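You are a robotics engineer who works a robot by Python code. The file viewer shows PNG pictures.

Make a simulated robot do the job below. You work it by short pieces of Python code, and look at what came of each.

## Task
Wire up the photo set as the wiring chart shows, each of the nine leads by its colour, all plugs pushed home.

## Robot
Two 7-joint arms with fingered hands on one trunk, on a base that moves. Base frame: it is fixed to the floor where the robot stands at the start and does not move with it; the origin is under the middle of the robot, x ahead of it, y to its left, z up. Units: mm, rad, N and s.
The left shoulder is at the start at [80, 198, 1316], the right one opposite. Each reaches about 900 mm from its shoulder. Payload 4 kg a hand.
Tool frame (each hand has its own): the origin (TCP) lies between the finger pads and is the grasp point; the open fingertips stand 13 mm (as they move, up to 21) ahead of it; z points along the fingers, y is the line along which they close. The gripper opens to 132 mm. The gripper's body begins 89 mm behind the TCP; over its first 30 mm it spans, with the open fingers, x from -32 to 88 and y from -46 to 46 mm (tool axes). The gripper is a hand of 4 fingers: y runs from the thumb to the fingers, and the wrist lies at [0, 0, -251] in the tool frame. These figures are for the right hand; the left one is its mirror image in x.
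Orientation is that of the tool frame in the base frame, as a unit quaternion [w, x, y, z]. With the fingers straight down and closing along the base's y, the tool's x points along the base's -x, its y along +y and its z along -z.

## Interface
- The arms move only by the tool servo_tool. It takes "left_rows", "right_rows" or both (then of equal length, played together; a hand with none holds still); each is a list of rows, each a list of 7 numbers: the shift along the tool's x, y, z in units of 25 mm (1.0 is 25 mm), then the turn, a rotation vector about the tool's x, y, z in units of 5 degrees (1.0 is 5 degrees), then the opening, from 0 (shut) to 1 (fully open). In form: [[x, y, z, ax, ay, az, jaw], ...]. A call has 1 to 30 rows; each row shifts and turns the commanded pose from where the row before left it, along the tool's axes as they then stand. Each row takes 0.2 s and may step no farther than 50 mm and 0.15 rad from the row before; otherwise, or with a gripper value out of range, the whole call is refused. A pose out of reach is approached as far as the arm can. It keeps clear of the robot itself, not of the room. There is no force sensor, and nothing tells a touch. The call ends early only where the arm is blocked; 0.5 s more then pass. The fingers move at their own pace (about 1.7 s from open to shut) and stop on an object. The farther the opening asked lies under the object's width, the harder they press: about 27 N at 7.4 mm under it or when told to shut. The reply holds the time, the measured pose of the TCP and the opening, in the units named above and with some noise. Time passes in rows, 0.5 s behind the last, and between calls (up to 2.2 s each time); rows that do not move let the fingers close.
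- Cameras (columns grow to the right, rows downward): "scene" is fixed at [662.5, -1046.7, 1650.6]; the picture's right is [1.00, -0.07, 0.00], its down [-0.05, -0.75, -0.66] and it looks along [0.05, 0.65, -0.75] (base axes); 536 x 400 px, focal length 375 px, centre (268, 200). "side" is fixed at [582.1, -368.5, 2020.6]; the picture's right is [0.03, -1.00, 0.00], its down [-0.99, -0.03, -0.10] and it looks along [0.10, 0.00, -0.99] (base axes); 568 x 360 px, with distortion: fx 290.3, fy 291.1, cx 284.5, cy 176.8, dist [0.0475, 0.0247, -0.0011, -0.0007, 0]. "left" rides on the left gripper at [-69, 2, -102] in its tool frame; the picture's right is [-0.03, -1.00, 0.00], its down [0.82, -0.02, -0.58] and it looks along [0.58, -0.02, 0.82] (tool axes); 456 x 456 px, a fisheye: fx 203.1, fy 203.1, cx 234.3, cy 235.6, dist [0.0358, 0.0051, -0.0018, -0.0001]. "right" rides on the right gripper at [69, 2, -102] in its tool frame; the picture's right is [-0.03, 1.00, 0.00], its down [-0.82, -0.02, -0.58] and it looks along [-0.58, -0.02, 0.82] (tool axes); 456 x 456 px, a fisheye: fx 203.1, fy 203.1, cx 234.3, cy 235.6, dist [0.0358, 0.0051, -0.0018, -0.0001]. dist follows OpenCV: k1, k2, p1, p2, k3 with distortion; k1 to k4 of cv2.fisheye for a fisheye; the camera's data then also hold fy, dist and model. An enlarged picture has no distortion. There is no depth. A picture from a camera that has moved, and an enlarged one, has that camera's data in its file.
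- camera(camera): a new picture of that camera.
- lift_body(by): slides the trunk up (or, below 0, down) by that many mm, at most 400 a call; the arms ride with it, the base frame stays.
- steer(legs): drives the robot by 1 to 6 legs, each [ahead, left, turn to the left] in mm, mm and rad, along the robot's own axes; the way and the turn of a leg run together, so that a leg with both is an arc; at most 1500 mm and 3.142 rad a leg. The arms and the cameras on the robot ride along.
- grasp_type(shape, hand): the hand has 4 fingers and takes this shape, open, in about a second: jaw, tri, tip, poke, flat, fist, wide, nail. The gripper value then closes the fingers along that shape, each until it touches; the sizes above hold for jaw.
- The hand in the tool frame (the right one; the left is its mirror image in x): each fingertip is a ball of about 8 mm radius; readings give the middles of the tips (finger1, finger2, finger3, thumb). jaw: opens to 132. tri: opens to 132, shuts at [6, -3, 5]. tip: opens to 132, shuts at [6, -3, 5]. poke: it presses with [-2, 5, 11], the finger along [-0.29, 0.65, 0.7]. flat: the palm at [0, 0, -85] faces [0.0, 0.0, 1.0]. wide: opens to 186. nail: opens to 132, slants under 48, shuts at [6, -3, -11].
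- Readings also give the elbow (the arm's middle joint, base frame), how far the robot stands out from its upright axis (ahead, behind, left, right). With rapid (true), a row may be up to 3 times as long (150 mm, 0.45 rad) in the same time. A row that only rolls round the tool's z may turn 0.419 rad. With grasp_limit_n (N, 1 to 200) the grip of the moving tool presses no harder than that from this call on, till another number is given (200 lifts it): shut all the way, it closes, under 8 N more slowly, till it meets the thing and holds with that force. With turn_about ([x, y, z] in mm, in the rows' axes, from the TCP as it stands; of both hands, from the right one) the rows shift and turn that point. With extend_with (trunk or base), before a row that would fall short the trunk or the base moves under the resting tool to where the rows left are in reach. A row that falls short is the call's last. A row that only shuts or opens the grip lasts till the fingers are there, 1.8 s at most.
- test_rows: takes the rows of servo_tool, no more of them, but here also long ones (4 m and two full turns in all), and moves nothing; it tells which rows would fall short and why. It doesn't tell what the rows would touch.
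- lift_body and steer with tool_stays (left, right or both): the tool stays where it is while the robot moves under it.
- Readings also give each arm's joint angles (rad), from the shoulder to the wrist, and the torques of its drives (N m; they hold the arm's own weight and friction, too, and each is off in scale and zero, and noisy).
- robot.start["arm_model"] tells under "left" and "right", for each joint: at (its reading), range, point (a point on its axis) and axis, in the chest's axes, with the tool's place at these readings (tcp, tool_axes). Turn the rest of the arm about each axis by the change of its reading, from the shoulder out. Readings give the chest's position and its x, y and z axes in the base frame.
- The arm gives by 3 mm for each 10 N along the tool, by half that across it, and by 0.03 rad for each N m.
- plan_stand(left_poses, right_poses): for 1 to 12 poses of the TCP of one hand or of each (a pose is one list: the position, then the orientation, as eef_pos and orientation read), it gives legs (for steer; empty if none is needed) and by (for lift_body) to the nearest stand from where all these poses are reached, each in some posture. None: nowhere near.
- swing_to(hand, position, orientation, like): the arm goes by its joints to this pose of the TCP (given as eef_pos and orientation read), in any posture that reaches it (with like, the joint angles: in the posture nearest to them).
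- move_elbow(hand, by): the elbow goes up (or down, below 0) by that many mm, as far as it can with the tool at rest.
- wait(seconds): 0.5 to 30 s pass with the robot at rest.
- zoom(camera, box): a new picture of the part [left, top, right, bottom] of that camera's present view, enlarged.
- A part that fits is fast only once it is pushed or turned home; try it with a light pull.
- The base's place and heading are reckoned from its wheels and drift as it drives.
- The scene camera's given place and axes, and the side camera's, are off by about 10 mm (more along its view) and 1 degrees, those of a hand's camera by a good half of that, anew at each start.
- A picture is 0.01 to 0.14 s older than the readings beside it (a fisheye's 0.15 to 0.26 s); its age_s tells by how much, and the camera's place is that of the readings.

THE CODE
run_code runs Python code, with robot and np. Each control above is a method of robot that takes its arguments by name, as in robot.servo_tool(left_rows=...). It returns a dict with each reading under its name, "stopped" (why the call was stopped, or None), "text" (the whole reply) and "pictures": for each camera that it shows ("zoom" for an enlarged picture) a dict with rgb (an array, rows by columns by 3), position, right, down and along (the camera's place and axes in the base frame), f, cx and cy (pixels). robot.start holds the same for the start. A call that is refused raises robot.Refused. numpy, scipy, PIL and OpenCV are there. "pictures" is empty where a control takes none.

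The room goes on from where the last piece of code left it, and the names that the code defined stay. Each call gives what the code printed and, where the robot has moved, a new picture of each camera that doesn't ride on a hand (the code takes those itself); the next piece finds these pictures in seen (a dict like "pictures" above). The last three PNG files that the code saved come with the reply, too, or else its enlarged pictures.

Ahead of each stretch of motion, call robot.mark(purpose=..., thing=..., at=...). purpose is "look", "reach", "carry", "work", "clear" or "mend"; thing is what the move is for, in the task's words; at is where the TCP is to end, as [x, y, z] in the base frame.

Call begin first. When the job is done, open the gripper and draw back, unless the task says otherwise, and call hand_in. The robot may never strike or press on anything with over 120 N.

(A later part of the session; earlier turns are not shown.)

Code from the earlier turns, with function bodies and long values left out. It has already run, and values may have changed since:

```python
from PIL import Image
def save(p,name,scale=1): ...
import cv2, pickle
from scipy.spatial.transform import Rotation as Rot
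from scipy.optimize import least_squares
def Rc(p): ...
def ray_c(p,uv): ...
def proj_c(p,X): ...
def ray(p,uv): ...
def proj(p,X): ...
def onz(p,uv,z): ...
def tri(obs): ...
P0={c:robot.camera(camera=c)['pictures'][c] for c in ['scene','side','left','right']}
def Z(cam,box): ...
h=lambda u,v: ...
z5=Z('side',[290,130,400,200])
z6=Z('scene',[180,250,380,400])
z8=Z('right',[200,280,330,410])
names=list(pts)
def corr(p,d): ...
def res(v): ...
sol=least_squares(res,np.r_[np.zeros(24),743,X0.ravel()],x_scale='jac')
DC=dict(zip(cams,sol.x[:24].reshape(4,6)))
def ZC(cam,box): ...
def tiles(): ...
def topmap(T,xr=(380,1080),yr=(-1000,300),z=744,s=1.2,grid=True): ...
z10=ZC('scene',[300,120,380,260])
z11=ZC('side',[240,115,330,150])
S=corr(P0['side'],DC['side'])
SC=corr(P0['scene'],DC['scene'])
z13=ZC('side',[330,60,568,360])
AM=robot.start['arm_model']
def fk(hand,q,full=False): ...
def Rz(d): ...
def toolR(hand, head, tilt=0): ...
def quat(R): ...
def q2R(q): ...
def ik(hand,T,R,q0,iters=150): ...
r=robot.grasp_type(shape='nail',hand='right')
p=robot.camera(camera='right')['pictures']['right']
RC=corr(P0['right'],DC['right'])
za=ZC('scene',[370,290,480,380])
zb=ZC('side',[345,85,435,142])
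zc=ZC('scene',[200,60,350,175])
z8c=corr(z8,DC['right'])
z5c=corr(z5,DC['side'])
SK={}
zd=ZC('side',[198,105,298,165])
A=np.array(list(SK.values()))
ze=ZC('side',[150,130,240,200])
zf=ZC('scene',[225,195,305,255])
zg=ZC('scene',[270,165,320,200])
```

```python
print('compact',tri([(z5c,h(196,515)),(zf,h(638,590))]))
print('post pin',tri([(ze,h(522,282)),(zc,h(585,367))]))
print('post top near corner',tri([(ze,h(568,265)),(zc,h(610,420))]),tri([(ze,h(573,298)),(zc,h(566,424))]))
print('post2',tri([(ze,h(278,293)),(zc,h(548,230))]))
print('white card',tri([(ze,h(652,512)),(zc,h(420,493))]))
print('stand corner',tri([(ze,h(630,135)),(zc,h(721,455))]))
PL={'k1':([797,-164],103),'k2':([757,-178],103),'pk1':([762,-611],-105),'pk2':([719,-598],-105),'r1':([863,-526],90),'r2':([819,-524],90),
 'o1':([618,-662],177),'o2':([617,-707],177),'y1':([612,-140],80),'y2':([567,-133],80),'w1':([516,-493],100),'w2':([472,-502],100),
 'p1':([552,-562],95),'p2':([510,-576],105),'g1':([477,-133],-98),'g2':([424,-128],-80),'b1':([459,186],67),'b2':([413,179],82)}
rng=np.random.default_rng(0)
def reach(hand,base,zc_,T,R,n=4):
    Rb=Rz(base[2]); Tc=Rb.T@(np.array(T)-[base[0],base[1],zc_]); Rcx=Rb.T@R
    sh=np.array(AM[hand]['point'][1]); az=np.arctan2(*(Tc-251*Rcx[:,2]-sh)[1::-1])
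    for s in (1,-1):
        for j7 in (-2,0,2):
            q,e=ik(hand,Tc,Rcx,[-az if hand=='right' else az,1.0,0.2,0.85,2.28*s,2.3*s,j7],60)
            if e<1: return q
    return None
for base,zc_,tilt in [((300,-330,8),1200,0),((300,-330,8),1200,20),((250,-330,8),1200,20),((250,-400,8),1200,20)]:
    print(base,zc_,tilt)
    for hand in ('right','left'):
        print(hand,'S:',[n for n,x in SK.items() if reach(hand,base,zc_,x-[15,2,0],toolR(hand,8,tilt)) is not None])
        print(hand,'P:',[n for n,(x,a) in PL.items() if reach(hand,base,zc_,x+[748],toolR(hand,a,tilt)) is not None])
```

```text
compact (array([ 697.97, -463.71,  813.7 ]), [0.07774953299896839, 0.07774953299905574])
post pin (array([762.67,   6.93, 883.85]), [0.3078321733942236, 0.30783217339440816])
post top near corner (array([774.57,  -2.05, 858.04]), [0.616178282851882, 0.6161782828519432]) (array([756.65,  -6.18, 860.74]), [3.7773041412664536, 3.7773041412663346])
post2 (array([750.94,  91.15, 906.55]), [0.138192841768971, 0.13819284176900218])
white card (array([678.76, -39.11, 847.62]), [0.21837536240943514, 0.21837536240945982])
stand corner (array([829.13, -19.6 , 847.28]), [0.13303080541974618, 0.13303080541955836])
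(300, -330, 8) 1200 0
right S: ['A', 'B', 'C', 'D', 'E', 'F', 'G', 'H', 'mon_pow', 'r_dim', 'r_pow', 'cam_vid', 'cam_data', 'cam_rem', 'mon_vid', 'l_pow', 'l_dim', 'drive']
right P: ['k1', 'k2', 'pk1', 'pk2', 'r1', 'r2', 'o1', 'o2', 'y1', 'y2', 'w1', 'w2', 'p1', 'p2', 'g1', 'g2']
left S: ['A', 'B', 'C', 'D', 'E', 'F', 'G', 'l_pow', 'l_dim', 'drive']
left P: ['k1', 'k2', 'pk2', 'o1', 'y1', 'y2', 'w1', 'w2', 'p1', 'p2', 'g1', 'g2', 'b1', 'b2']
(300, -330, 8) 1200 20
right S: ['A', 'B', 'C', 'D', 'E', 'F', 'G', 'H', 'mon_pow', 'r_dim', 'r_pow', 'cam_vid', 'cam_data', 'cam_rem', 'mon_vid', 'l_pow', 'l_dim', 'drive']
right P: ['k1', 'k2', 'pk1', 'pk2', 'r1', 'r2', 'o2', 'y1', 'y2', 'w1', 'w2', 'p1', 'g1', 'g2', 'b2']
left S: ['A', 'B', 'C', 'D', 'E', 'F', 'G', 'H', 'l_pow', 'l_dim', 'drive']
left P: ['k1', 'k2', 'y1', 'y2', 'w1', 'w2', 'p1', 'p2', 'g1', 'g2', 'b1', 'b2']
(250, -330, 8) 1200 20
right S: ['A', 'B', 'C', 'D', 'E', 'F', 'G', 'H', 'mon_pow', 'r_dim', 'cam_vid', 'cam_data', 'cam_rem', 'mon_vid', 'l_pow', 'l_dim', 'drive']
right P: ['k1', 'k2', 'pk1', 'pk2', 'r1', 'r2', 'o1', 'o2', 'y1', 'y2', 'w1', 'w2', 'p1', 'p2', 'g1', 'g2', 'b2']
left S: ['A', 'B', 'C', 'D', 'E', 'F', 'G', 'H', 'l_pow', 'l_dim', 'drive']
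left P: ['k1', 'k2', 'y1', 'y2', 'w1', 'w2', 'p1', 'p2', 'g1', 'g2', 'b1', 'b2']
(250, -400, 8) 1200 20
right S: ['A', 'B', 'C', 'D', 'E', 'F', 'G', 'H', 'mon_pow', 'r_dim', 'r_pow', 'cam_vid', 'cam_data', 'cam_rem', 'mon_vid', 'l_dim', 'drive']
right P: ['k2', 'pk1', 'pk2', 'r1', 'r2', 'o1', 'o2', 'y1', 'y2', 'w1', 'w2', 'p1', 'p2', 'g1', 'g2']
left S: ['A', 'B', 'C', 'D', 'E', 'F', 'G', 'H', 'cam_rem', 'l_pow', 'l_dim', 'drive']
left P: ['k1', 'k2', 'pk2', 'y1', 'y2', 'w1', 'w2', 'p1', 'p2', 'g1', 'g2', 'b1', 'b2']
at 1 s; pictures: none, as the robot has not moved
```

```python
from scipy.interpolate import PchipInterpolator
from scipy.spatial.transform import Slerp
LAST=r if 'right_eef_pos' in r else robot.start
CMD={}
def meas(hand,r=None):
    r=r or LAST; return np.array(r[hand+'_eef_pos'],float),q2R(r[hand+'_orientation'])
for hd in ('left','right'):
    p_,R_=meas(hd); CMD[hd]=[p_,R_,1.0]
def htr(hand,R):
    R0=np.diag([-1.,1,-1]) if hand=='right' else np.diag([1.,-1,-1])
    a=Rot.from_matrix(R@R0.T).as_euler('ZYX',degrees=True); return np.array([a[0],-a[1],a[2]])
def mkR(hand,head,tilt=0,roll=0):
    R0=np.diag([-1.,1,-1]) if hand=='right' else np.diag([1.,-1,-1])
    return Rot.from_euler('ZYX',[head,-tilt,roll],degrees=True).as_matrix()@R0
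def path(hand,wps,step=40,astep=7.5,n=None,ease=True,h0=None):
    """wps: list of (pos,(head,tilt,roll),jaw); smooth path through them; head is not wrapped"""
    p0,R0,j0=CMD[hand]; a0=htr(hand,R0)
    ref=wps[0][1][0] if h0 is None else h0
    a0[0]+=360*round((ref-a0[0])/360)
    V=np.array([np.r_[p0,a0,j0]]+[np.r_[w[0],(list(w[1])+[0,0])[:3],w[2]] for w in wps],float)
    cost=lambda D:np.maximum(np.linalg.norm(D[:,:3],axis=1)/step,np.linalg.norm(D[:,3:6],axis=1)/astep)
    s=np.r_[0,np.cumsum(cost(np.diff(V,axis=0))+1e-3)]
    f=PchipInterpolator(s,V); ss=np.linspace(0,s[-1],600); W=f(ss)
    c=np.r_[0,np.cumsum(cost(np.diff(W,axis=0))+1e-9)]
    N=n or max(1,int(np.ceil(c[-1]+(1.5 if ease and c[-1]>1.5 else 0))))
    w=np.ones(N)
    if ease and N>=4: w[0]=0.5; w[-1]=0.35; w[-2]=0.75
    u=np.cumsum(w)/w.sum()*c[-1]
    W=f(np.interp(u,c,ss)); W[-1]=V[-1]
    return [(v[:3],mkR(hand,*v[3:6]),float(np.clip(v[6],0,1))) for v in W]
def torows(hand,poses):
    p,R,_=CMD[hand]; rows=[]
    for q,Q,j in poses:
        rows.append([float(x) for x in np.r_[R.T@(q-p)/25,np.degrees(Rot.from_matrix(R.T@Q).as_rotvec())/5,j]]); p,R=q,Q
    return rows
def simq(hand,poses,zc=None):
    r=LAST; C=np.array(r['chest position'],float); Rb=np.array(r['chest axes']).T; q=np.array(r[hand+'_joint angles']); out=[]
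    if zc: C[2]=zc
    for p,R,j in poses:
        q,e=ik(hand,Rb.T@(p-C),Rb.T@R,q); out.append(np.r_[q,e])
    return np.array(out)
def test(**kw):
    N=len(next(iter(kw.values()))); k=int(np.ceil(N/30))
    idx=sorted(set(list(range(k-1,N,k))+[N-1]))
    t=robot.test_rows(**{hd+'_rows':torows(hd,[P[i] for i in idx]) for hd,P in kw.items()}); return t
def status(hand):
    p,R=meas(hand); print(hand,'t',LAST['t'],'pos',p,'htr',htr(hand,R),'cmd-meas',CMD[hand][0]-p,'gap',LAST[hand+'_finger_gap'],'q',LAST[hand+'_joint angles'],'chest',LAST['chest position'])
def run(extra={},**kw):
    global LAST
    N=len(next(iter(kw.values()))); k=int(np.ceil(N/30)); m=int(np.ceil(N/k))
    for i in range(0,N,m):
        r=robot.servo_tool(**{hd+'_rows':torows(hd,P[i:i+m]) for hd,P in kw.items()},**extra); LAST=r
        for hd,P in kw.items(): CMD[hd]=list(P[i:i+m][-1])
        if r['stopped']:
            print('STOPPED',r['stopped']); print(r['text'])
            for hd in kw: CMD[hd][:2]=meas(hd)
            return False
    return True
print(htr('left',CMD['left'][1]),htr('right',CMD['right'][1]))
PR=path('right',[([430,-420,1000],(20,0),0.6),([470,-70,1010],(45,0),0.25)],n=21)
PLf=path('left',[([350,230,1020],(140,0),1),([200,430,1060],(100,0),1)],n=21)
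print(simq('right',PR)[::4]); print(simq('left',PLf)[::4])
t=test(right=PR,left=PLf); print(t)
```

```text
[-180.      0.11   -0.11] [ 0.11 -0.11  0.  ]
[[ 1.12  1.07 -0.11  0.93  2.22  2.41 -0.48  0.01]
 [ 0.93  0.33  0.87  0.84  1.88  2.82 -0.76  0.01]
 [ 0.67 -0.14  1.45  0.74  1.88  2.82 -0.65  0.01]
 [ 0.34 -0.43  1.62  0.9   1.88  2.82 -0.48  8.12]
 [-0.04 -0.46  1.62  0.94  1.88  2.82 -0.29 12.19]
 [-0.31 -0.29  1.62  0.73  1.88  2.82 -0.16  2.24]]
[[ -0.56  -0.54   1.6    0.99   1.88   2.82  -2.31   0.04]
 [ -0.3   -0.84   1.62   1.34   1.88   2.82  -2.85  16.88]
 [ -0.1   -1.11   1.62   1.6    2.09   2.5   -2.96  56.86]
 [ -0.02  -1.11   1.62   1.53   2.05   2.29  -2.96 142.91]
 [  0.07  -1.11   1.62   1.39   1.93   2.1   -2.96 231.49]
 [  0.21  -1.11   1.62   1.21   1.8    1.88  -2.96 292.81]]
{'stopped': None, 'text': 'left hand would fall short: row 3, 4, 5, 6, 7, 8, 9, 10, 11, 12, 13, 14, 15, 16, 17, 18, 19, 20, 21 (row 3: joint 3, 6 at its end (1 is at the shoulder); short by 10.0 mm and 0.017 rad; the last pose is in reach with the trunk moved by 100.0 mm; with extend_with the robot looks for a place from which the rows are in reach)\nright hand would fall short: row 13, 14, 16 (row 13: joint 3, 6 at its end (1 is at the shoulder); short by 24.0 mm and 0.035 rad; the last pose is in reach with the trunk moved by 50.0 mm; with extend_with the robot looks for a place from which the rows are in reach)\nleft fingertips at the last pose, as now bent (base frame): [[275.0, 426.0, 1054.0], [268.0, 462.0, 1054.0], [123.0, 436.0, 1053.0], [129.0, 400.0, 1053.0]]\nright fingertips at the last pose, as now bent (base frame): [[406.0, -29.0, 1007.0], [432.0, -3.0, 1007.0], [536.0, -108.0, 1007.0], [511.0, -134.0, 1007.0]]', 'left hand would fall short': 'row 3, 4, 5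, 6, 7, 8, 9, 10, 11, 12, 13, 14, 15, 16, 17, 18, 19, 20, 21 (row 3: joint 3, 6 at its end (1 is at the shoulder); short by 10.0 mm and 0.017 rad; the last pose is in reach with the trunk moved by 100.0 mm; with extend_with the robot looks for a place from which the rows are in reach)', 'right hand would fall short': 'row 13, 14, 16 (row 13: joint 3, 6 at its end (1 is at the shoulder); short by 24.0 mm and 0.035 rad; the last pose is in reach with the trunk moved by 50.0 mm; with extend_with the robot looks for a place from which the rows are in reach)', 'left fingertips at the last pose, as now bent (base frame)': [[275.0, 426.0, 1054.0], [268.0, 462.0, 1054.0], [123.0, 436.0, 1053.0], [129.0, 400.0, 1053.0]], 'right fingertips at the last pose, as now bent (base frame)': [[406.0, -29.0, 1007.0], [432.0, -3.0, 1007.0], [536.0, -108.0, 1007.0], [511.0, -134.0, 1007.0]], 'pictures': {}}
at 1 s; pictures: scene, side
```

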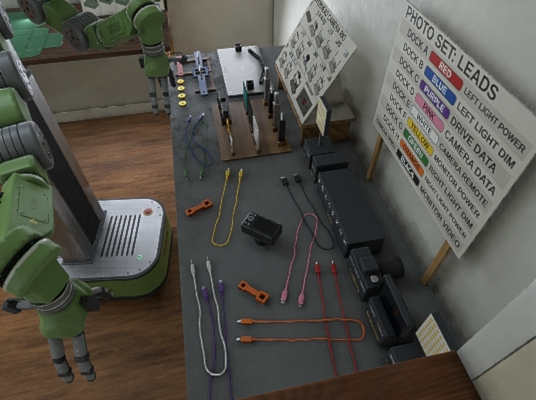

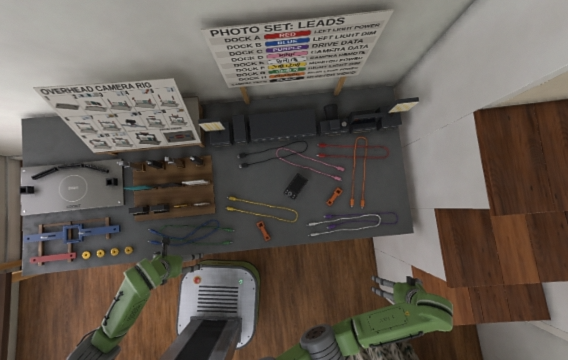

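```python
PR=path('right',[([460,-430,975],(20,10),0.6),([500,-70,980],(50,20),0.25)],n=21)
PLf=path('left',[([400,260,975],(245,5),1),([150,570,1000],(335,25),1)],n=21,h0=180)
print(simq('right',PR)[::4]); print(simq('left',PLf)[::4]); print(np.abs(np.array(torows('left',PLf))).max(0))
t=test(right=PR,left=PLf); print(t['text'])
```

```text
[[ 1.12  1.07 -0.12  0.92  2.25  2.39 -0.47  0.01]
 [ 0.94  0.45  0.55  1.08  1.97  2.81 -0.72  0.04]
 [ 0.71  0.01  1.    1.12  2.03  2.82 -0.62  0.08]
 [ 0.42 -0.23  1.1   1.33  2.08  2.82 -0.49  0.02]
 [ 0.09 -0.22  0.96  1.53  2.15  2.78 -0.31  0.02]
 [-0.17 -0.1   0.8   1.6   2.25  2.69 -0.14  0.22]]
[[-0.54 -0.54  1.59  1.    1.88  2.82 -2.22  0.09]
 [-0.14 -0.75  1.62  1.19  1.91  2.82 -2.04  7.8 ]
 [ 0.28 -0.71  1.62  1.14  1.97  2.82 -1.88 11.55]
 [ 0.72 -0.67  1.62  1.08  2.07  2.82 -1.72 17.15]
 [ 1.24 -0.6   1.62  0.99  2.21  2.82 -1.62 24.78]
 [ 1.64 -0.34  1.62  0.66  2.34  2.82 -1.56 18.34]]
[1.5  1.38 0.69 0.56 0.45 1.61 1.  ]
left hand would fall short: row 5, 7, 9, 10, 11, 12, 13, 14, 15, 16, 17, 18, 19, 20, 21 (row 5: joint 3, 6 at its end (1 is at the shoulder); short by 11.0 mm and 0.052 rad; the last pose is in reach with the trunk moved by 50.0 mm; with extend_with the robot looks for a place from which the rows are in reach)
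left fingertips at the last pose, as now bent (base frame): [[105.0, 510.0, 986.0], [134.0, 496.0, 1001.0], [197.0, 630.0, 1001.0], [167.0, 644.0, 986.0]]
right fingertips at the last pose, as now bent (base frame): [[435.0, -32.0, 972.0], [457.0, -6.0, 984.0], [570.0, -102.0, 984.0], [548.0, -127.0, 972.0]]
at 1 s; pictures: scene, side
```

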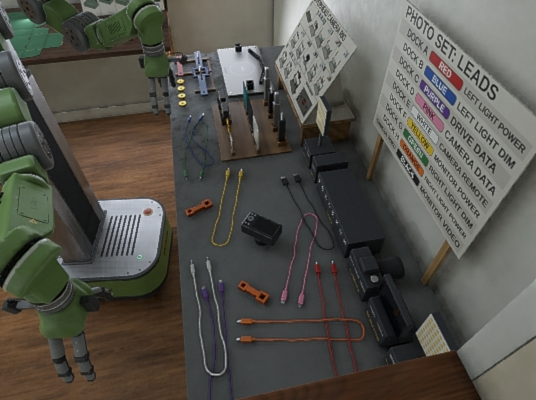

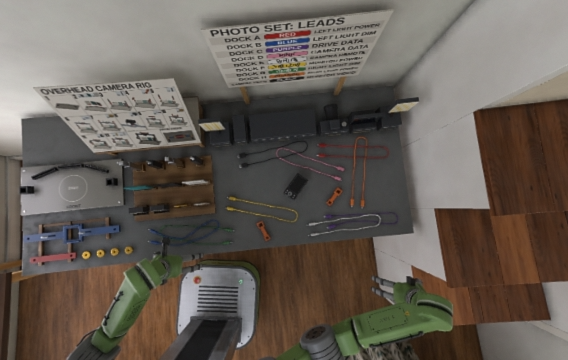

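```python
PLf=path('left',[([390,260,955],(245,0),1),([140,560,950],(335,0),1)],n=21,h0=180)
t=test(right=PR,left=PLf); print(t['text'])
if 'short' not in t['text']:
    robot.mark(purpose='reach',thing='black lead plug',at=[500,-70,980])
    run(right=PR,left=PLf); print(LAST['text']); status('right')
    p=robot.camera(camera='right')['pictures']['right']; save(p,'a.png',2)
    uv=proj(SC,CMD['right'][0]+[0,0,50])[0]; save(Z('scene',[uv[0]-50,uv[1]-40,uv[0]+50,uv[1]+40]),'b.png',2)
    uv=proj(S,CMD['right'][0]+[0,0,50])[0]; save(Z('side',[uv[0]-50,uv[1]-32,uv[0]+50,uv[1]+32]),'c.png',2)
```

```text
left hand would fall short: row 8, 9, 10, 11, 12, 13, 14, 15, 16, 17, 18, 19, 20, 21 (row 8: the arm would meet the robot's body; short by 8.0 mm and 0.035 rad; another posture of the arm reaches the last pose; with extend_with the robot looks for a place from which the rows are in reach)
left fingertips at the last pose, as now bent (base frame): [[91.0, 501.0, 943.0], [124.0, 486.0, 943.0], [186.0, 620.0, 943.0], [154.0, 635.0, 943.0]]
right fingertips at the last pose, as now bent (base frame): [[435.0, -32.0, 972.0], [457.0, -6.0, 984.0], [570.0, -102.0, 984.0], [548.0, -127.0, 972.0]]
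at 1 s; pictures: scene, side
```

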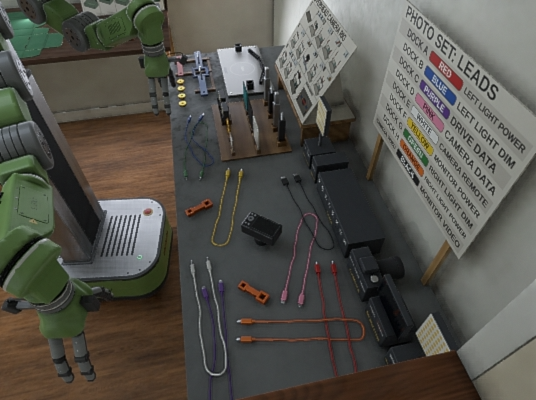

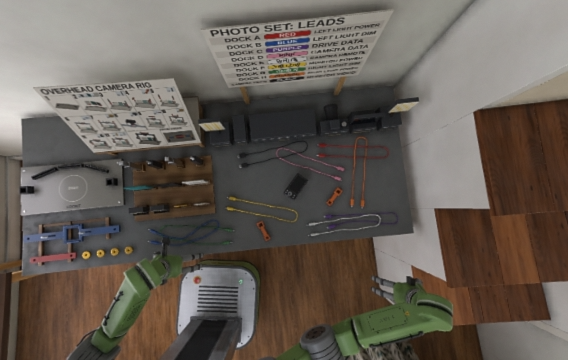

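```python
PLf=path('left',[([480,200,965],(225,0),1),([400,500,960],(290,0),1),([150,630,960],(340,0),1)],n=23,h0=180)
PR=path('right',[([460,-430,975],(20,10),0.6),([500,-70,980],(50,20),0.25)],n=23)
print(np.abs(np.array(torows('left',PLf))).max(0))
t=test(right=PR,left=PLf); print(t['text'])
if 'short' not in t['text']:
    robot.mark(purpose='reach',thing='black lead plug',at=[500,-70,980])
    run(right=PR,left=PLf); print(LAST['text']); status('right')
    p=robot.camera(camera='right')['pictures']['right']; save(p,'a.png',2)
    uv=proj(SC,CMD['right'][0]+[0,0,50])[0]; save(Z('scene',[uv[0]-50,uv[1]-40,uv[0]+50,uv[1]+40]),'b.png',2)
    uv=proj(S,CMD['right'][0]+[0,0,50])[0]; save(Z('side',[uv[0]-50,uv[1]-32,uv[0]+50,uv[1]+32]),'c.png',2)
```

```text
[1.59 1.31 0.08 0.01 0.   1.55 1.  ]
every row is in reach
left fingertips at the last pose, as now bent (base frame): [[107.0, 567.0, 953.0], [140.0, 555.0, 953.0], [191.0, 694.0, 953.0], [157.0, 706.0, 953.0]]
right fingertips at the last pose, as now bent (base frame): [[435.0, -33.0, 971.0], [456.0, -7.0, 984.0], [569.0, -102.0, 984.0], [548.0, -128.0, 971.0]]
t: 6.8
left_eef_pos: [149.4, 631.1, 957.4]
left_orientation: [0.002, 0.985, -0.173, 0.003]
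left_finger_gap: 131.7
left_shape: jaw
left_fingertips: [[-18.3, 74.3, 4.9], [17.6, 73.8, 5.1], [18.3, -74.0, 4.9], [-17.0, -73.9, 5.5]]
left_joint angles: [1.417, -0.08, 1.152, 0.991, 1.836, 2.88, -1.503]
left_joint torques: [0.06, 13.11, 13.54, 5.49, 0.15, -0.2, 0.06]
left_elbow: [105.1, 345.2, 1101.5]
right_eef_pos: [501.3, -69.1, 982.7]
right_orientation: [0.158, -0.415, 0.893, 0.072]
right_finger_gap: 31.2
right_shape: nail
right_fingertips: [[17.4, 24.0, -10.8], [-18.3, 25.0, -10.8], [-19.0, -23.7, -11.4], [18.6, -24.2, -10.3]]
right_joint angles: [-0.166, -0.063, 0.726, 1.658, 2.189, 2.761, -0.19]
right_joint torques: [-0.88, 10.11, 10.36, 4.21, 0.2, 0.4, -0.06]
right_elbow: [196.7, -180.0, 1041.5]
left joints allow a turn about the tool's z of: [1.92, -4.363]
right joints allow a turn about the tool's z of: [3.142, -3.142]
trunk travel left (down, up): [-725.0, 115.0]
robot x, y, heading: [0.4, -2.4, -0.004]
stands out: [564.0, 275.0, 717.0, 275.0]
chest position: [0.9, 1.8, 1314.8]
chest axes: [[1.0, 0.0, -0.0012], [-0.0001, 1.0, -0.0012], [0.0012, 0.0012, 1.0]]
right t 6.8 pos [501.3 -69.1 982.7] htr [49.88 20.   -0.16] cmd-meas [-1.3 -0.9 -2.7] gap 31.2 q [-0.166, -0.063, 0.726, 1.658, 2.189, 2.761, -0.19] chest [0.9, 1.8, 1314.8]
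at 7 s; pictures: scene, side, a.png, b.png, c.png
```

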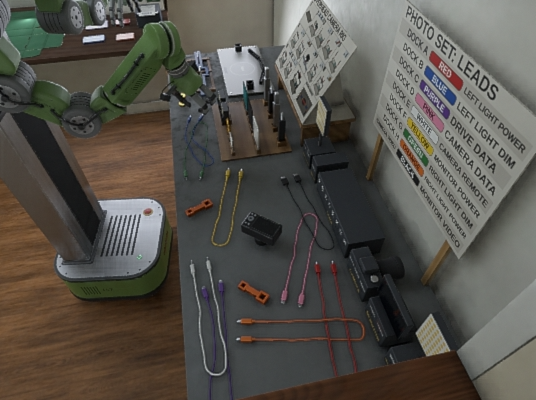

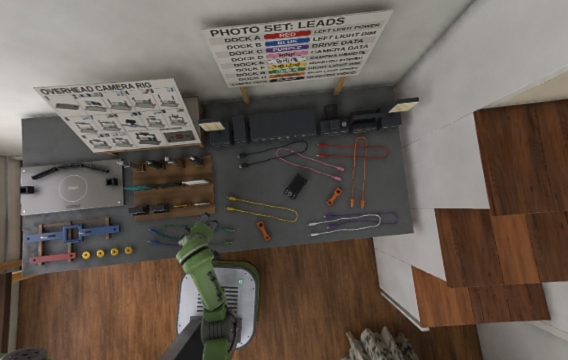

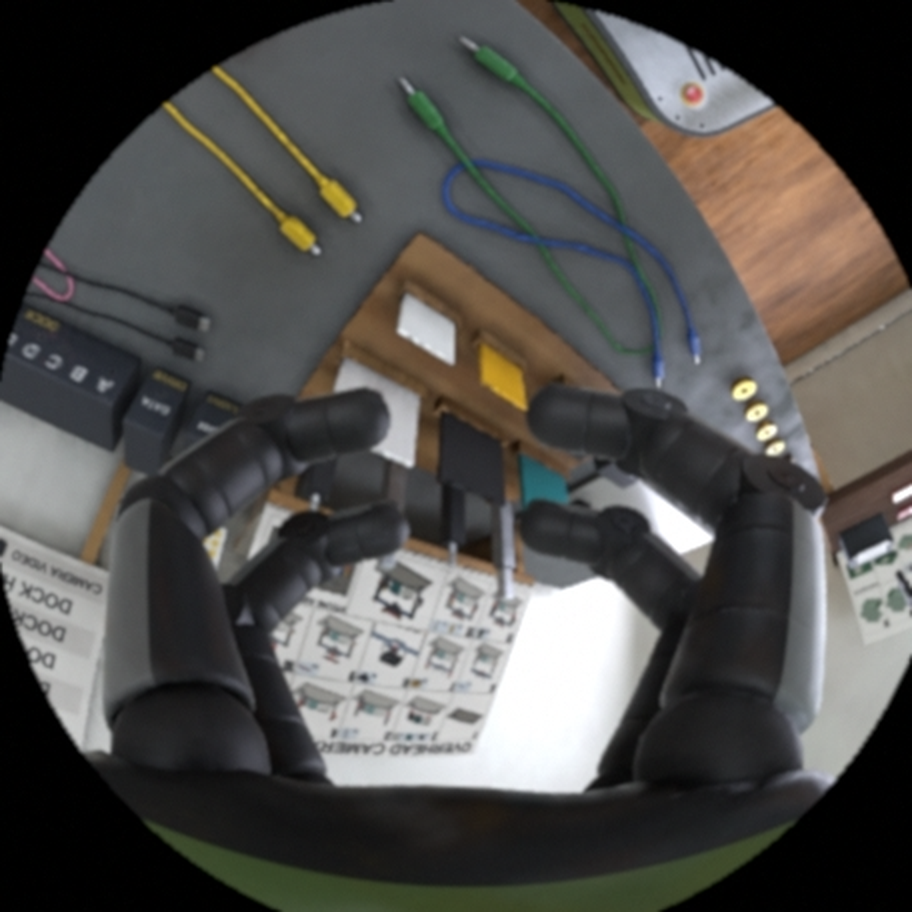

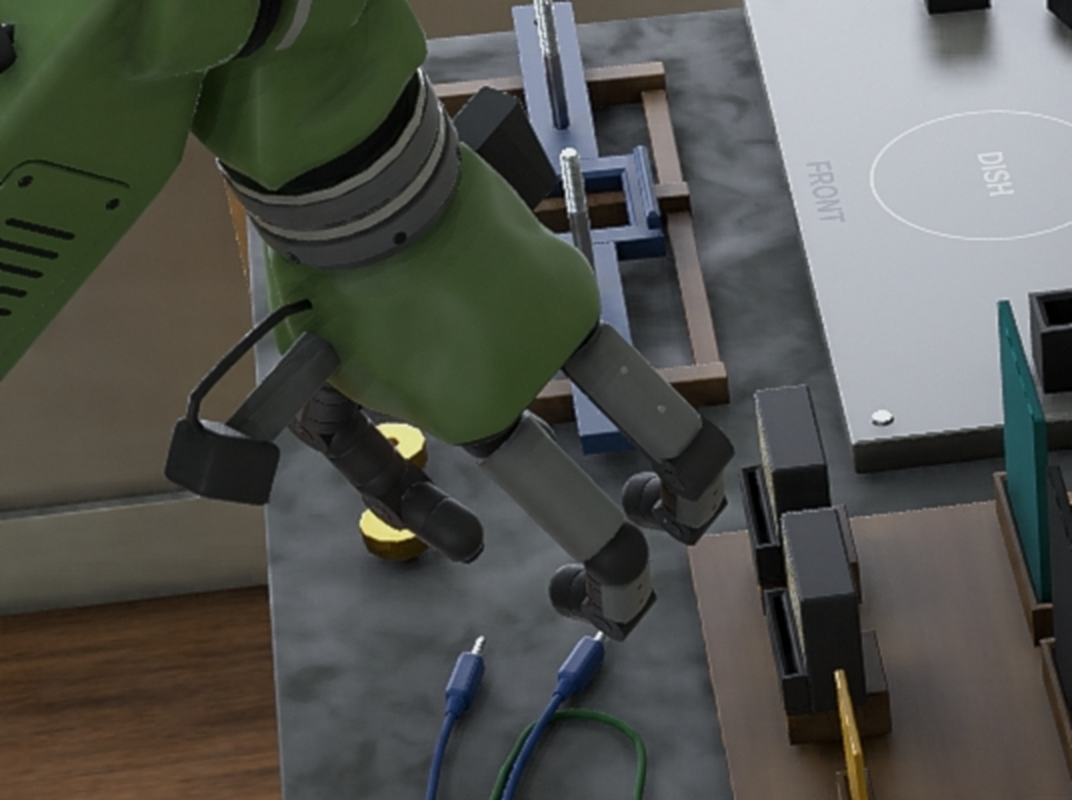

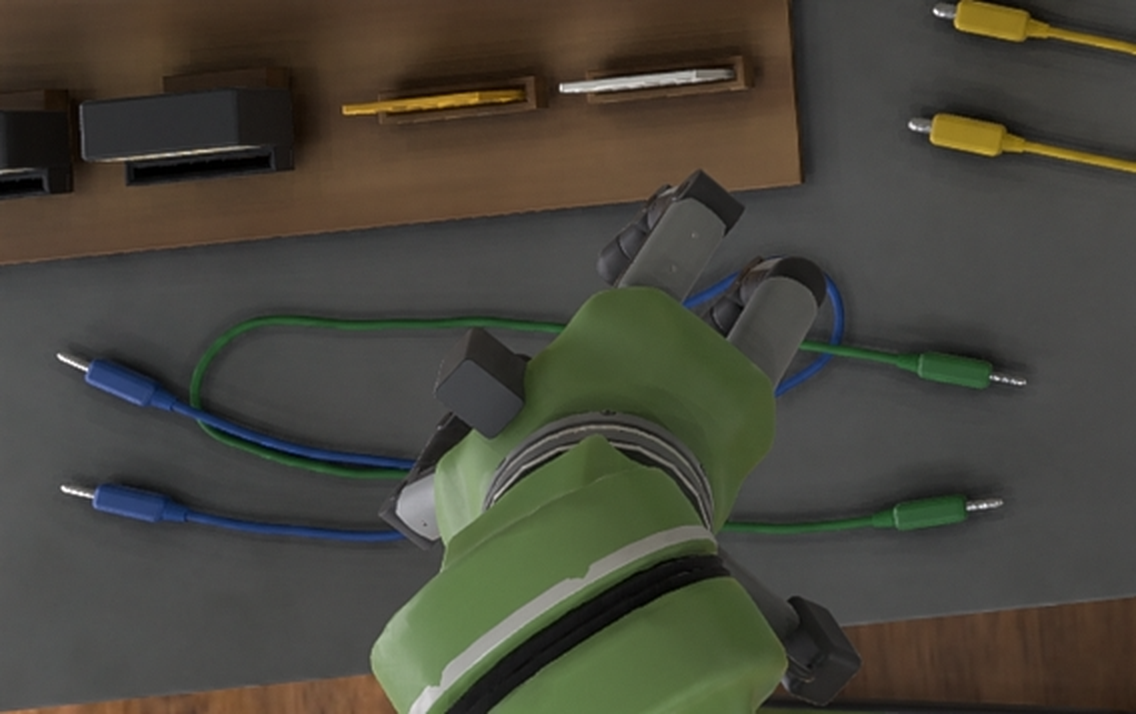

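```python
def view(cam,X,half,name=None,up=None,size=800,pic=None):
    """zoom on world point X; half = half width in px of the raw picture"""
    p=pic or robot.camera(camera=cam)['pictures'][cam]
    uv=proj(corr(p,DC[cam]),X)[0]; H,W=p['rgb'].shape[:2]; hy=half*H/W
    u=np.clip(uv[0],half,W-half); v=np.clip(uv[1],hy,H-hy)
    z=Z(cam,[u-half,v-hy,u+half,v+hy]); z['cam']=cam
    if name: save(z,name,2)
    return z
v1=view('right',[590,-130,746],36,'a.png'); v2=view('right',[450,-135,746],42,'b.png'); v3=view('right',[800,-180,756],36,'c.png')
for v in (v1,v2,v3): print({k:x for k,x in v.items() if k!='rgb'})
```

```text
{'position': array([ 434.4, -143.5, 1054.5]), 'right': array([-0.75,  0.66,  0.01]), 'down': array([0.38, 0.42, 0.82]), 'along': array([ 0.54,  0.62, -0.57]), 'f': 721.8, 'cx': 559.8, 'cy': 797.5, 'age_s': 0.161, 'cam': 'right'}
{'position': array([ 434.4, -143.5, 1054.5]), 'right': array([-0.75,  0.66,  0.01]), 'down': array([0.38, 0.42, 0.82]), 'along': array([ 0.54,  0.62, -0.57]), 'f': 185.6, 'cx': 397.9, 'cy': 397.9, 'age_s': 0.161, 'cam': 'right'}
{'position': array([ 434.4, -143.5, 1054.5]), 'right': array([-0.75,  0.66,  0.01]), 'down': array([0.38, 0.42, 0.82]), 'along': array([ 0.54,  0.62, -0.57]), 'f': 639.7, 'cx': 835.8, 'cy': 494.2, 'age_s': 0.161, 'cam': 'right'}
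at 7 s; pictures: a.png, b.png, c.png
```

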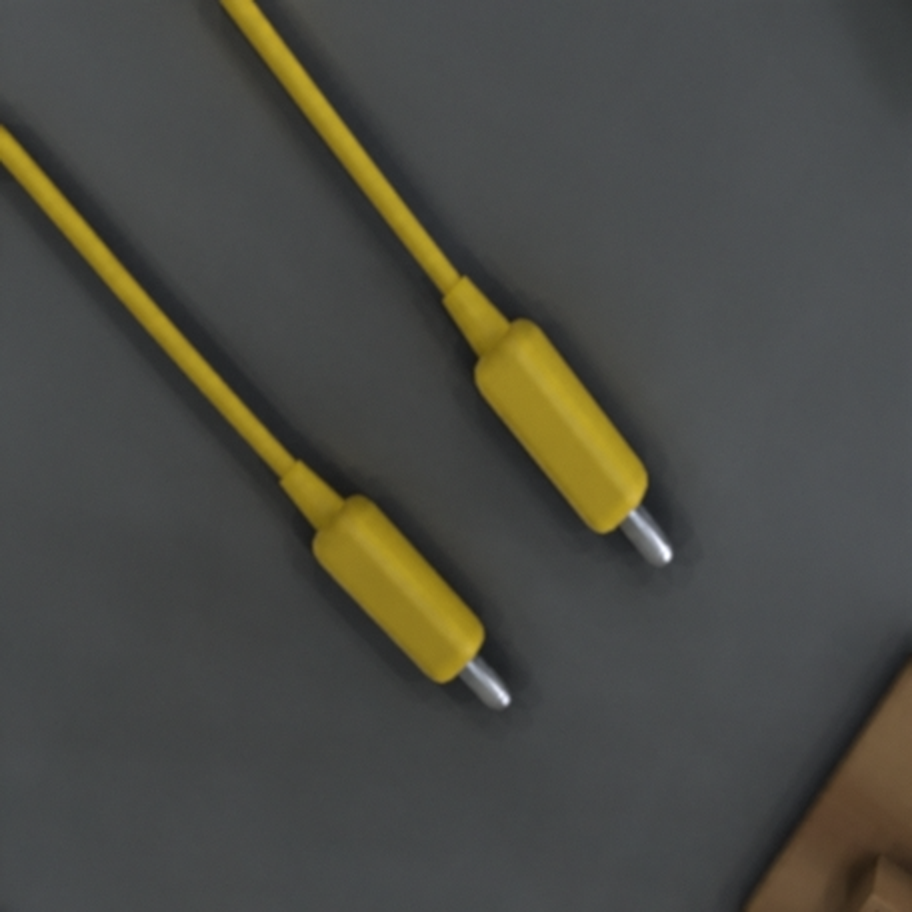

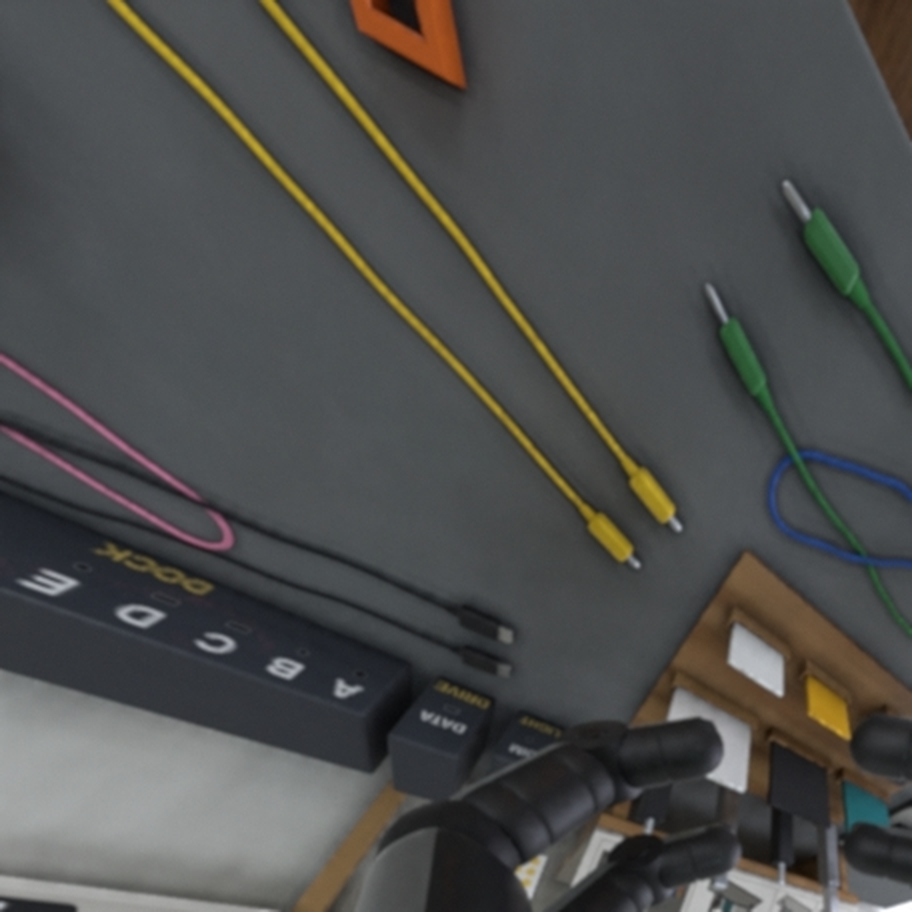

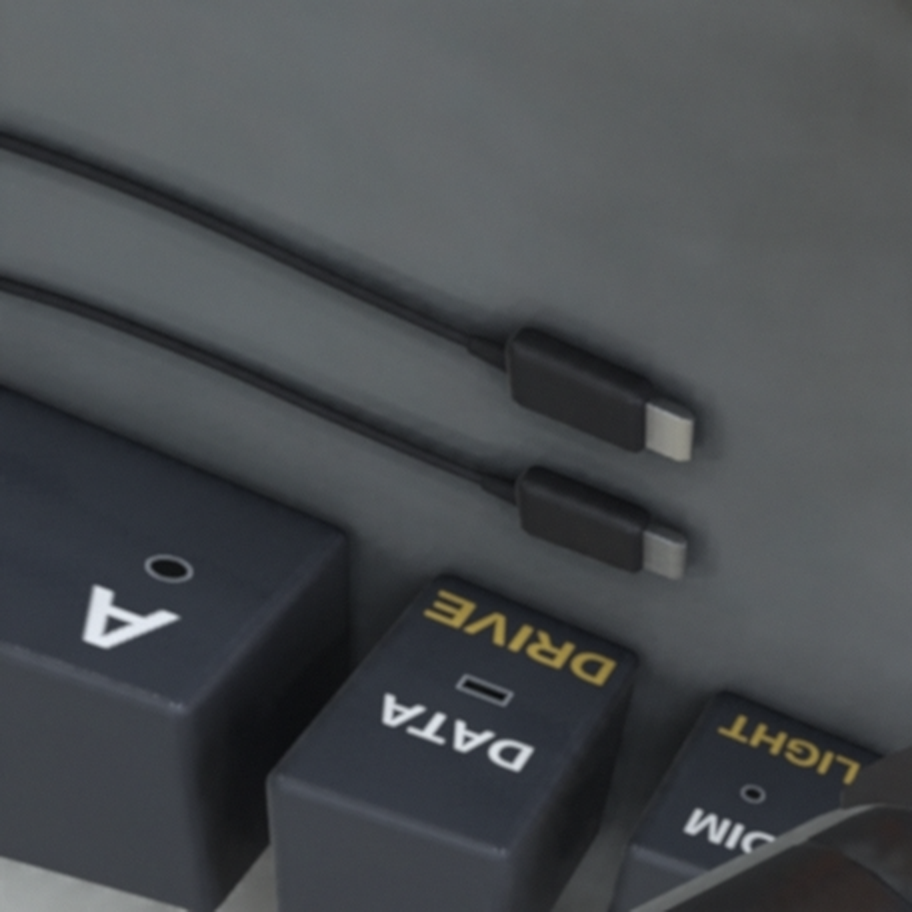

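```python
from scipy.ndimage import map_coordinates, gaussian_filter, gaussian_filter1d
from scipy.spatial import ConvexHull
def lookat(p,X,halfmm,up=(0,0,1),N=700):
    o=np.array(p['position']); a=np.array(X,float)-o; d=np.linalg.norm(a); a/=d
    rt=np.cross(a,up); rt/=np.linalg.norm(rt); dn=np.cross(a,rt)
    f=N/2/(halfmm/d); q=dict(position=o,right=rt,down=dn,along=a,f=f,cx=(N-1)/2,cy=(N-1)/2)
    u,v=np.meshgrid(np.arange(N),np.arange(N))
    D=np.c_[(u.ravel()-q['cx'])/f,(v.ravel()-q['cy'])/f,np.ones(N*N)]@np.array([rt,dn,a])
    uv=proj(p,o+D*d).reshape(N,N,2).astype(np.float32)
    q['rgb']=cv2.remap(p['rgb'],uv[...,0],uv[...,1],cv2.INTER_CUBIC); return q
def gam(im,g=0.7): return (255*(im/255.)**g).astype(np.uint8)
def fib(n):
    i=np.arange(n)+0.5; ph=np.arccos(1-2*i/n); th=np.pi*(1+5**.5)*i
    return np.c_[np.cos(th)*np.sin(ph),np.sin(th)*np.sin(ph),np.cos(ph)]
NF=fib(1500)
DIM={'barrel':dict(L=27,W=13.5,H=12,r=2.5,l=9.5,a=5.5,b=5.5,rp=0.8,rnd=1),
     'jack':dict(L=27,W=11,H=11,r=2.5,l=14,a=3.5,b=3.5,rp=0.8,rnd=1),
     'usb':dict(L=27,W=13.5,H=10,r=2.5,l=7,a=8.3,b=2.6,rp=0.5,rnd=0),
     'hdmi':dict(L=27,W=20,H=11,r=2.5,l=9,a=14,b=4.5,rp=0.5,rnd=0)}
def surf(D,part,n):
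    s=np.sign(n)
    if part==0: return np.array([-D['L']/2,0,0])+s*(np.array([D['L'],D['W'],D['H']])/2-D['r'])+D['r']*n
    rp=D['rp']; x=np.where(n[:,0]>0,D['l']-rp,0.0)
    if D['rnd']:
        e=n[:,1:]/np.linalg.norm(n[:,1:],axis=1)[:,None]; yz=e*(D['a']/2-rp)
    else: yz=s[:,1:]*(np.array([D['a'],D['b']])/2-rp)
    P=np.c_[x,yz]+rp*n; P[:,0]=np.maximum(P[:,0],0); return P
def outline(p,D,t,R,part,ds=5):
    P=surf(D,part,NF); uv=proj(p,P@R.T+t); hv=ConvexHull(uv).vertices; nx=np.roll(hv,-1)
    seg=np.linalg.norm(uv[nx]-uv[hv],axis=1); c=np.r_[0,np.cumsum(seg)]; s=np.arange(0,c[-1],ds)
    i=np.searchsorted(c,s,side='right')-1; w=(s-c[i])/seg[i]
    e=(uv[nx]-uv[hv])[i]; e/=np.linalg.norm(e,axis=1)[:,None]; nrm=np.c_[e[:,1],-e[:,0]]
    return hv[i],nx[i],w[:,None],nrm,uv[hv]
def inpoly(poly,uv,m=0):
    c=poly.astype(np.float32).reshape(-1,1,2); return np.array([cv2.pointPolygonTest(c,(float(a),float(b)),True)>-m for a,b in uv])
def feat(p):
    if 'F' not in p:
        lab=cv2.cvtColor(p['rgb'].astype(np.float32)/255,cv2.COLOR_RGB2Lab); p['F']=gaussian_filter(lab,(1.2,1.2,0))
    return p['F']
def edges(p,uv,nrm,rad,wch,sgn=0):
    F=feat(p); s=np.arange(-rad,rad+.01,0.5); Q=uv[:,None,:]+s[None,:,None]*nrm[:,None,:]
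    V=np.stack([map_coordinates(F[...,c],[Q[...,1],Q[...,0]],order=1,mode='nearest') for c in range(3)],-1)
    G=np.gradient(V,axis=1)*2
    g=np.linalg.norm(G*wch,axis=2) if sgn==0 else np.maximum(0,sgn*G[...,0])
    g=gaussian_filter1d(g,1.5,axis=1); k=np.argmax(g*np.exp(-0.5*(s/(rad*1.0))**2),axis=1)
    for it in range(3):
        k=np.clip(k,1,len(s)-2); I=np.arange(len(k)); k=k+(g[I,k+1]>g[I,k])-(g[I,k-1]>g[I,k])*1
    ok=(k>0)&(k<len(s)-1); k=np.clip(k,1,len(s)-2); a,b,c=g[I,k-1],g[I,k],g[I,k+1]
    off=s[k]+0.5*np.clip(0.5*(a-c)/np.minimum(a-2*b+c,-1e-6),-1,1)
    return off,b*ok
def fitplug(views,D,t,R,free='xyh',dims=(),rads=(2.0,1.2,0.7,0.5),wch=(0.35,1,1),occ=None,prior=None,sg=0,thr=0.25,pw=1.0):
    """free: x,y,z shifts along the plug's axes, h heading, p pitch, r roll"""
    D=dict(D); t=np.array(t,float); R=R.copy(); t00,R00=t.copy(),R.copy(); idx=['xyzrph'.index(c) for c in free]
    for rad in rads:
        obs=[]
        for p in views:
            sc=p['f']/np.linalg.norm(t-p['position']); O=[outline(p,D,t,R,k,max(3,0.5*sc)) for k in (0,1)]
            for k in (0,1):
                i,j,w,nrm,_=O[k]; P=surf(D,k,NF[i])*(1-w)+surf(D,k,NF[j])*w; uv=proj(p,P@R.T+t)
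                keep=~inpoly(O[1-k][4],uv,0.4*sc)
                if k==0: keep&=~((P[:,0]<-D['L']+1.5)&inpoly(cv2.convexHull(proj(p,np.array([[x,y,z] for x in(-D['L'],-D['L']-8) for y in(-3.5,3.5) for z in(-3.5,3.5)])@R.T+t).astype(np.float32))[:,0],uv))
                if occ is not None: keep&=~occ(p,P@R.T+t,uv)
                keep&=(uv.min(1)>3)&(uv[:,0]<p['rgb'].shape[1]-4)&(uv[:,1]<p['rgb'].shape[0]-4)
                if keep.sum()==0: continue
                off,g=edges(p,uv[keep],nrm[keep],max(2,rad*sc),np.array(wch) if k==0 else np.array([1,.3,.3]),sg if k==0 else 0)
                good=g*sc>thr*10
                obs.append((p,k,i[keep][good],j[keep][good],w[keep][good],nrm[keep][good],(uv[keep]+off[:,None]*nrm[keep])[good],sc))
        def upd(v):
            d=np.zeros(6); d[idx]=v[:len(idx)]; D2=dict(D)
            for n_,x in zip(dims,v[len(idx):]): D2[n_]+=x
            return t+R@d[:3],R@Rot.from_rotvec(np.radians(d[3:])).as_matrix(),D2
        def f(v):
            t2,R2,D2=upd(v); out=[]
            for p,k,i,j,w,nrm,e,sc in obs:
                if len(i)==0: continue
                P=surf(D2,k,NF[i])*(1-w)+surf(D2,k,NF[j])*w
                r_=((proj(p,P@R2.T+t2)-e)*nrm).sum(1)/sc*p.get('wt',1)*(pw if k else 1); c=max(0.12,rad*0.25)
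                out.append(np.sign(r_)*c*np.sqrt(np.log1p((r_/c)**2))/0.3)
            d=np.r_[R00.T@(t2-t00),np.degrees(Rot.from_matrix(R00.T@R2).as_rotvec())]
            out.append(d/(np.array(prior) if prior is not None else np.array([20,20,20,30,30,30]))); out.append(v[len(idx):]/3)
            return np.concatenate(out)
        s_=least_squares(f,np.zeros(len(idx)+len(dims)),diff_step=None,method='lm'); t,R,D=upd(s_.x)
    sd=np.sqrt(np.diag(np.linalg.inv(s_.jac.T@s_.jac)))
    return t,R,D,dict(obs=obs,rms=np.sqrt(np.mean(s_.fun**2))*0.3,sd=sd,n=len(s_.fun))
def draw(p,D,t,R,info=None,g=0.7):
    im=gam(p['rgb'],g).copy()
    for k in (0,1): cv2.polylines(im,[(outline(p,D,t,R,k)[4]*16).astype(np.int32)],True,(0,255,255),1,cv2.LINE_AA,4)
    if info:
        for o in info['obs']:
            if o[0] is p:
                for e in o[6]: cv2.circle(im,(int(round(e[0])),int(round(e[1]))),1,(255,0,255),-1)
    return im
def sheet(ims,name='a.png',cols=None):
    cols=cols or len(ims); H=max(i.shape[0] for i in ims); W=max(i.shape[1] for i in ims); rows=-(-len(ims)//cols)
    out=np.zeros((rows*H,cols*W,3),np.uint8)
    for k,i in enumerate(ims): out[k//cols*H:k//cols*H+i.shape[0],k%cols*W:k%cols*W+i.shape[1]]=i
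    Image.fromarray(out).save(name)
def shot(cam,X,halfmm=30,up=(0,0,1),N=500):
    p=robot.camera(camera=cam)['pictures'][cam]; pc=corr(p,DC[cam])
    q=lookat(pc,X,halfmm,up,8); uv=proj(pc,q['position']+ray(q,[(0,0),(7,0),(0,7),(7,7)])*300)
    c=(uv.max(0)+uv.min(0))/2; H,W=p['rgb'].shape[:2]; hx=max((uv.max(0)-uv.min(0))[0]/2,(uv.max(0)-uv.min(0))[1]/2*W/H,12)*1.1; hy=hx*H/W
    box=[max(0,c[0]-hx),max(0,c[1]-hy),min(W,c[0]+hx),min(H,c[1]+hy)]
    z=Z(cam,box); q=lookat(corr(z,DC[cam]),X,halfmm,up,N); q['cam']=cam; q['raw']=z; return q
V=[shot('right',[570,-128,746],28,(0,1,0)),shot('side',[567,-133,746],28,(0,1,0)),shot('scene',[567,-133,746],28,(0,1,0))]
print([v['raw']['f'] for v in V])
sheet([draw(v,DIM['barrel'],np.array([569,-120,746]),Rz(80)) for v in V])
```

```text
[1019.7, 4591.5, 6001.9]
at 7 s; pictures: a.png
```

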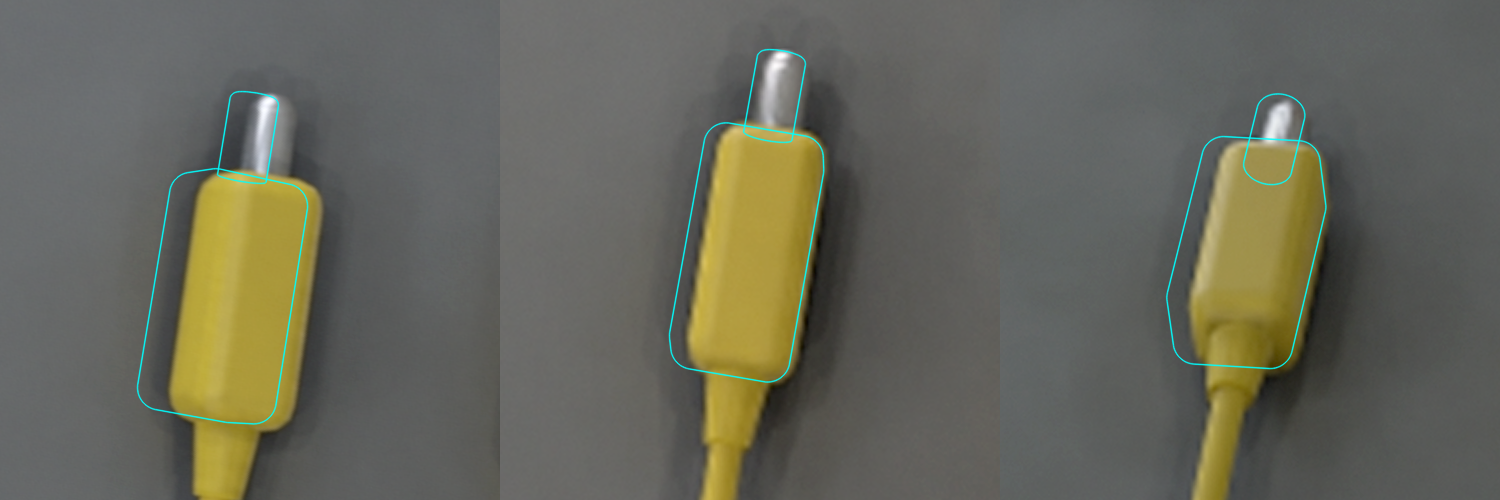

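```python
def fitdims(V,D,t,R,dims=('L','W','H'),wch=(0.35,1,1),sg=0,free='h'):
    V=[dict(v) for v in V]
    for it in range(4):
        for v in V:
            t2,R2,_,inf=fitplug([v],D,t,R,'xyh',rads=(3,2,1,.6) if it==0 else (.8,.5),wch=wch,sg=sg); v['position']=v['position']-(t2-t)
        t,R,D,inf=fitplug(V,D,t,R,free+'xy',dims,rads=(1.2,.7,.5),wch=wch,sg=sg)
    return V,t,R,D,inf
V2,t,R,D,inf=fitdims(V,DIM['barrel'],np.array([569,-120,746.]),Rz(80),('L','W','H','r','l')); print(D,inf['rms'])
ims=[draw(v,D,t,R,inf) for v in V2]
V=[shot(c,[477,-138,746],28,(0,1,0)) for c in ('right','side','scene')]
V2,t,R,D,inf=fitdims(V,DIM['jack'],np.array([476.5,-147,745.]),Rz(-98),('L','W','H','r','l')); print(D,inf['rms'])
ims+=[draw(v,D,t,R,inf) for v in V2]; sheet(ims,'a.png',3)
V=[shot(c,[757,-175,746],28,(0,1,0)) for c in ('right','side','scene')]
V2,t,R,D,inf=fitdims(V,DIM['hdmi'],np.array([754,-166,745.]),Rz(103),('L','W','H','r','l'),sg=1); print(D,inf['rms'])
ims=[draw(v,D,t,R,inf) for v in V2]
V=[shot(c,[762,-613,746],28,(0,1,0)) for c in ('right','side','scene')]
V2,t,R,D,inf=fitdims(V[1:],DIM['usb'],np.array([759,-623,745.]),Rz(-105),('L','W','H','l')); print(D,inf['rms'])
ims+=[draw(v,D,t,R,inf) for v in V2]; sheet(ims,'b.png',3)
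```

```text
{'L': np.float64(28.319826773671966), 'W': np.float64(13.362545211206786), 'H': np.float64(9.979590550723334), 'r': np.float64(3.3229498091885974), 'l': np.float64(8.763530925910157), 'a': 5.5, 'b': 5.5, 'rp': 0.8, 'rnd': 1} 0.08588228655023825
{'L': np.float64(28.192545776739408), 'W': np.float64(10.068554003663525), 'H': np.float64(10.387312905014669), 'r': np.float64(3.291838338268147), 'l': np.float64(13.519303235362973), 'a': 3.5, 'b': 3.5, 'rp': 0.8, 'rnd': 1} 0.09761460381754415
{'L': np.float64(33.60338040596917), 'W': np.float64(19.73955915290293), 'H': np.float64(15.148681417806634), 'r': np.float64(5.601950787712881), 'l': np.float64(8.171017281256736), 'a': 14, 'b': 4.5, 'rp': 0.5, 'rnd': 0} 0.121593274637451
Traceback (most recent call last):
  File "code21", line 17, in <module>
    V=[shot(c,[762,-613,746],28,(0,1,0)) for c in ('right','side','scene')]
       ~~~~^^^^^^^^^^^^^^^^^^^^^^^^^^^^^
  File "code20", line 104, in shot
    z=Z(cam,box); q=lookat(corr(z,DC[cam]),X,halfmm,up,N); q['cam']=cam; q['raw']=z; return q
  File "code4", line 46, in Z
    return robot.zoom(camera=cam,box=[float(b) for b in box])['pictures']['zoom']
           ~~~~~~~~~~^^^^^^^^^^^^^^^^^^^^^^^^^^^^^^^^^^^^^^^^
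Refused: -29.11269496805669 is not a number from 0 to 456
at 7 s; pictures: a.png
```

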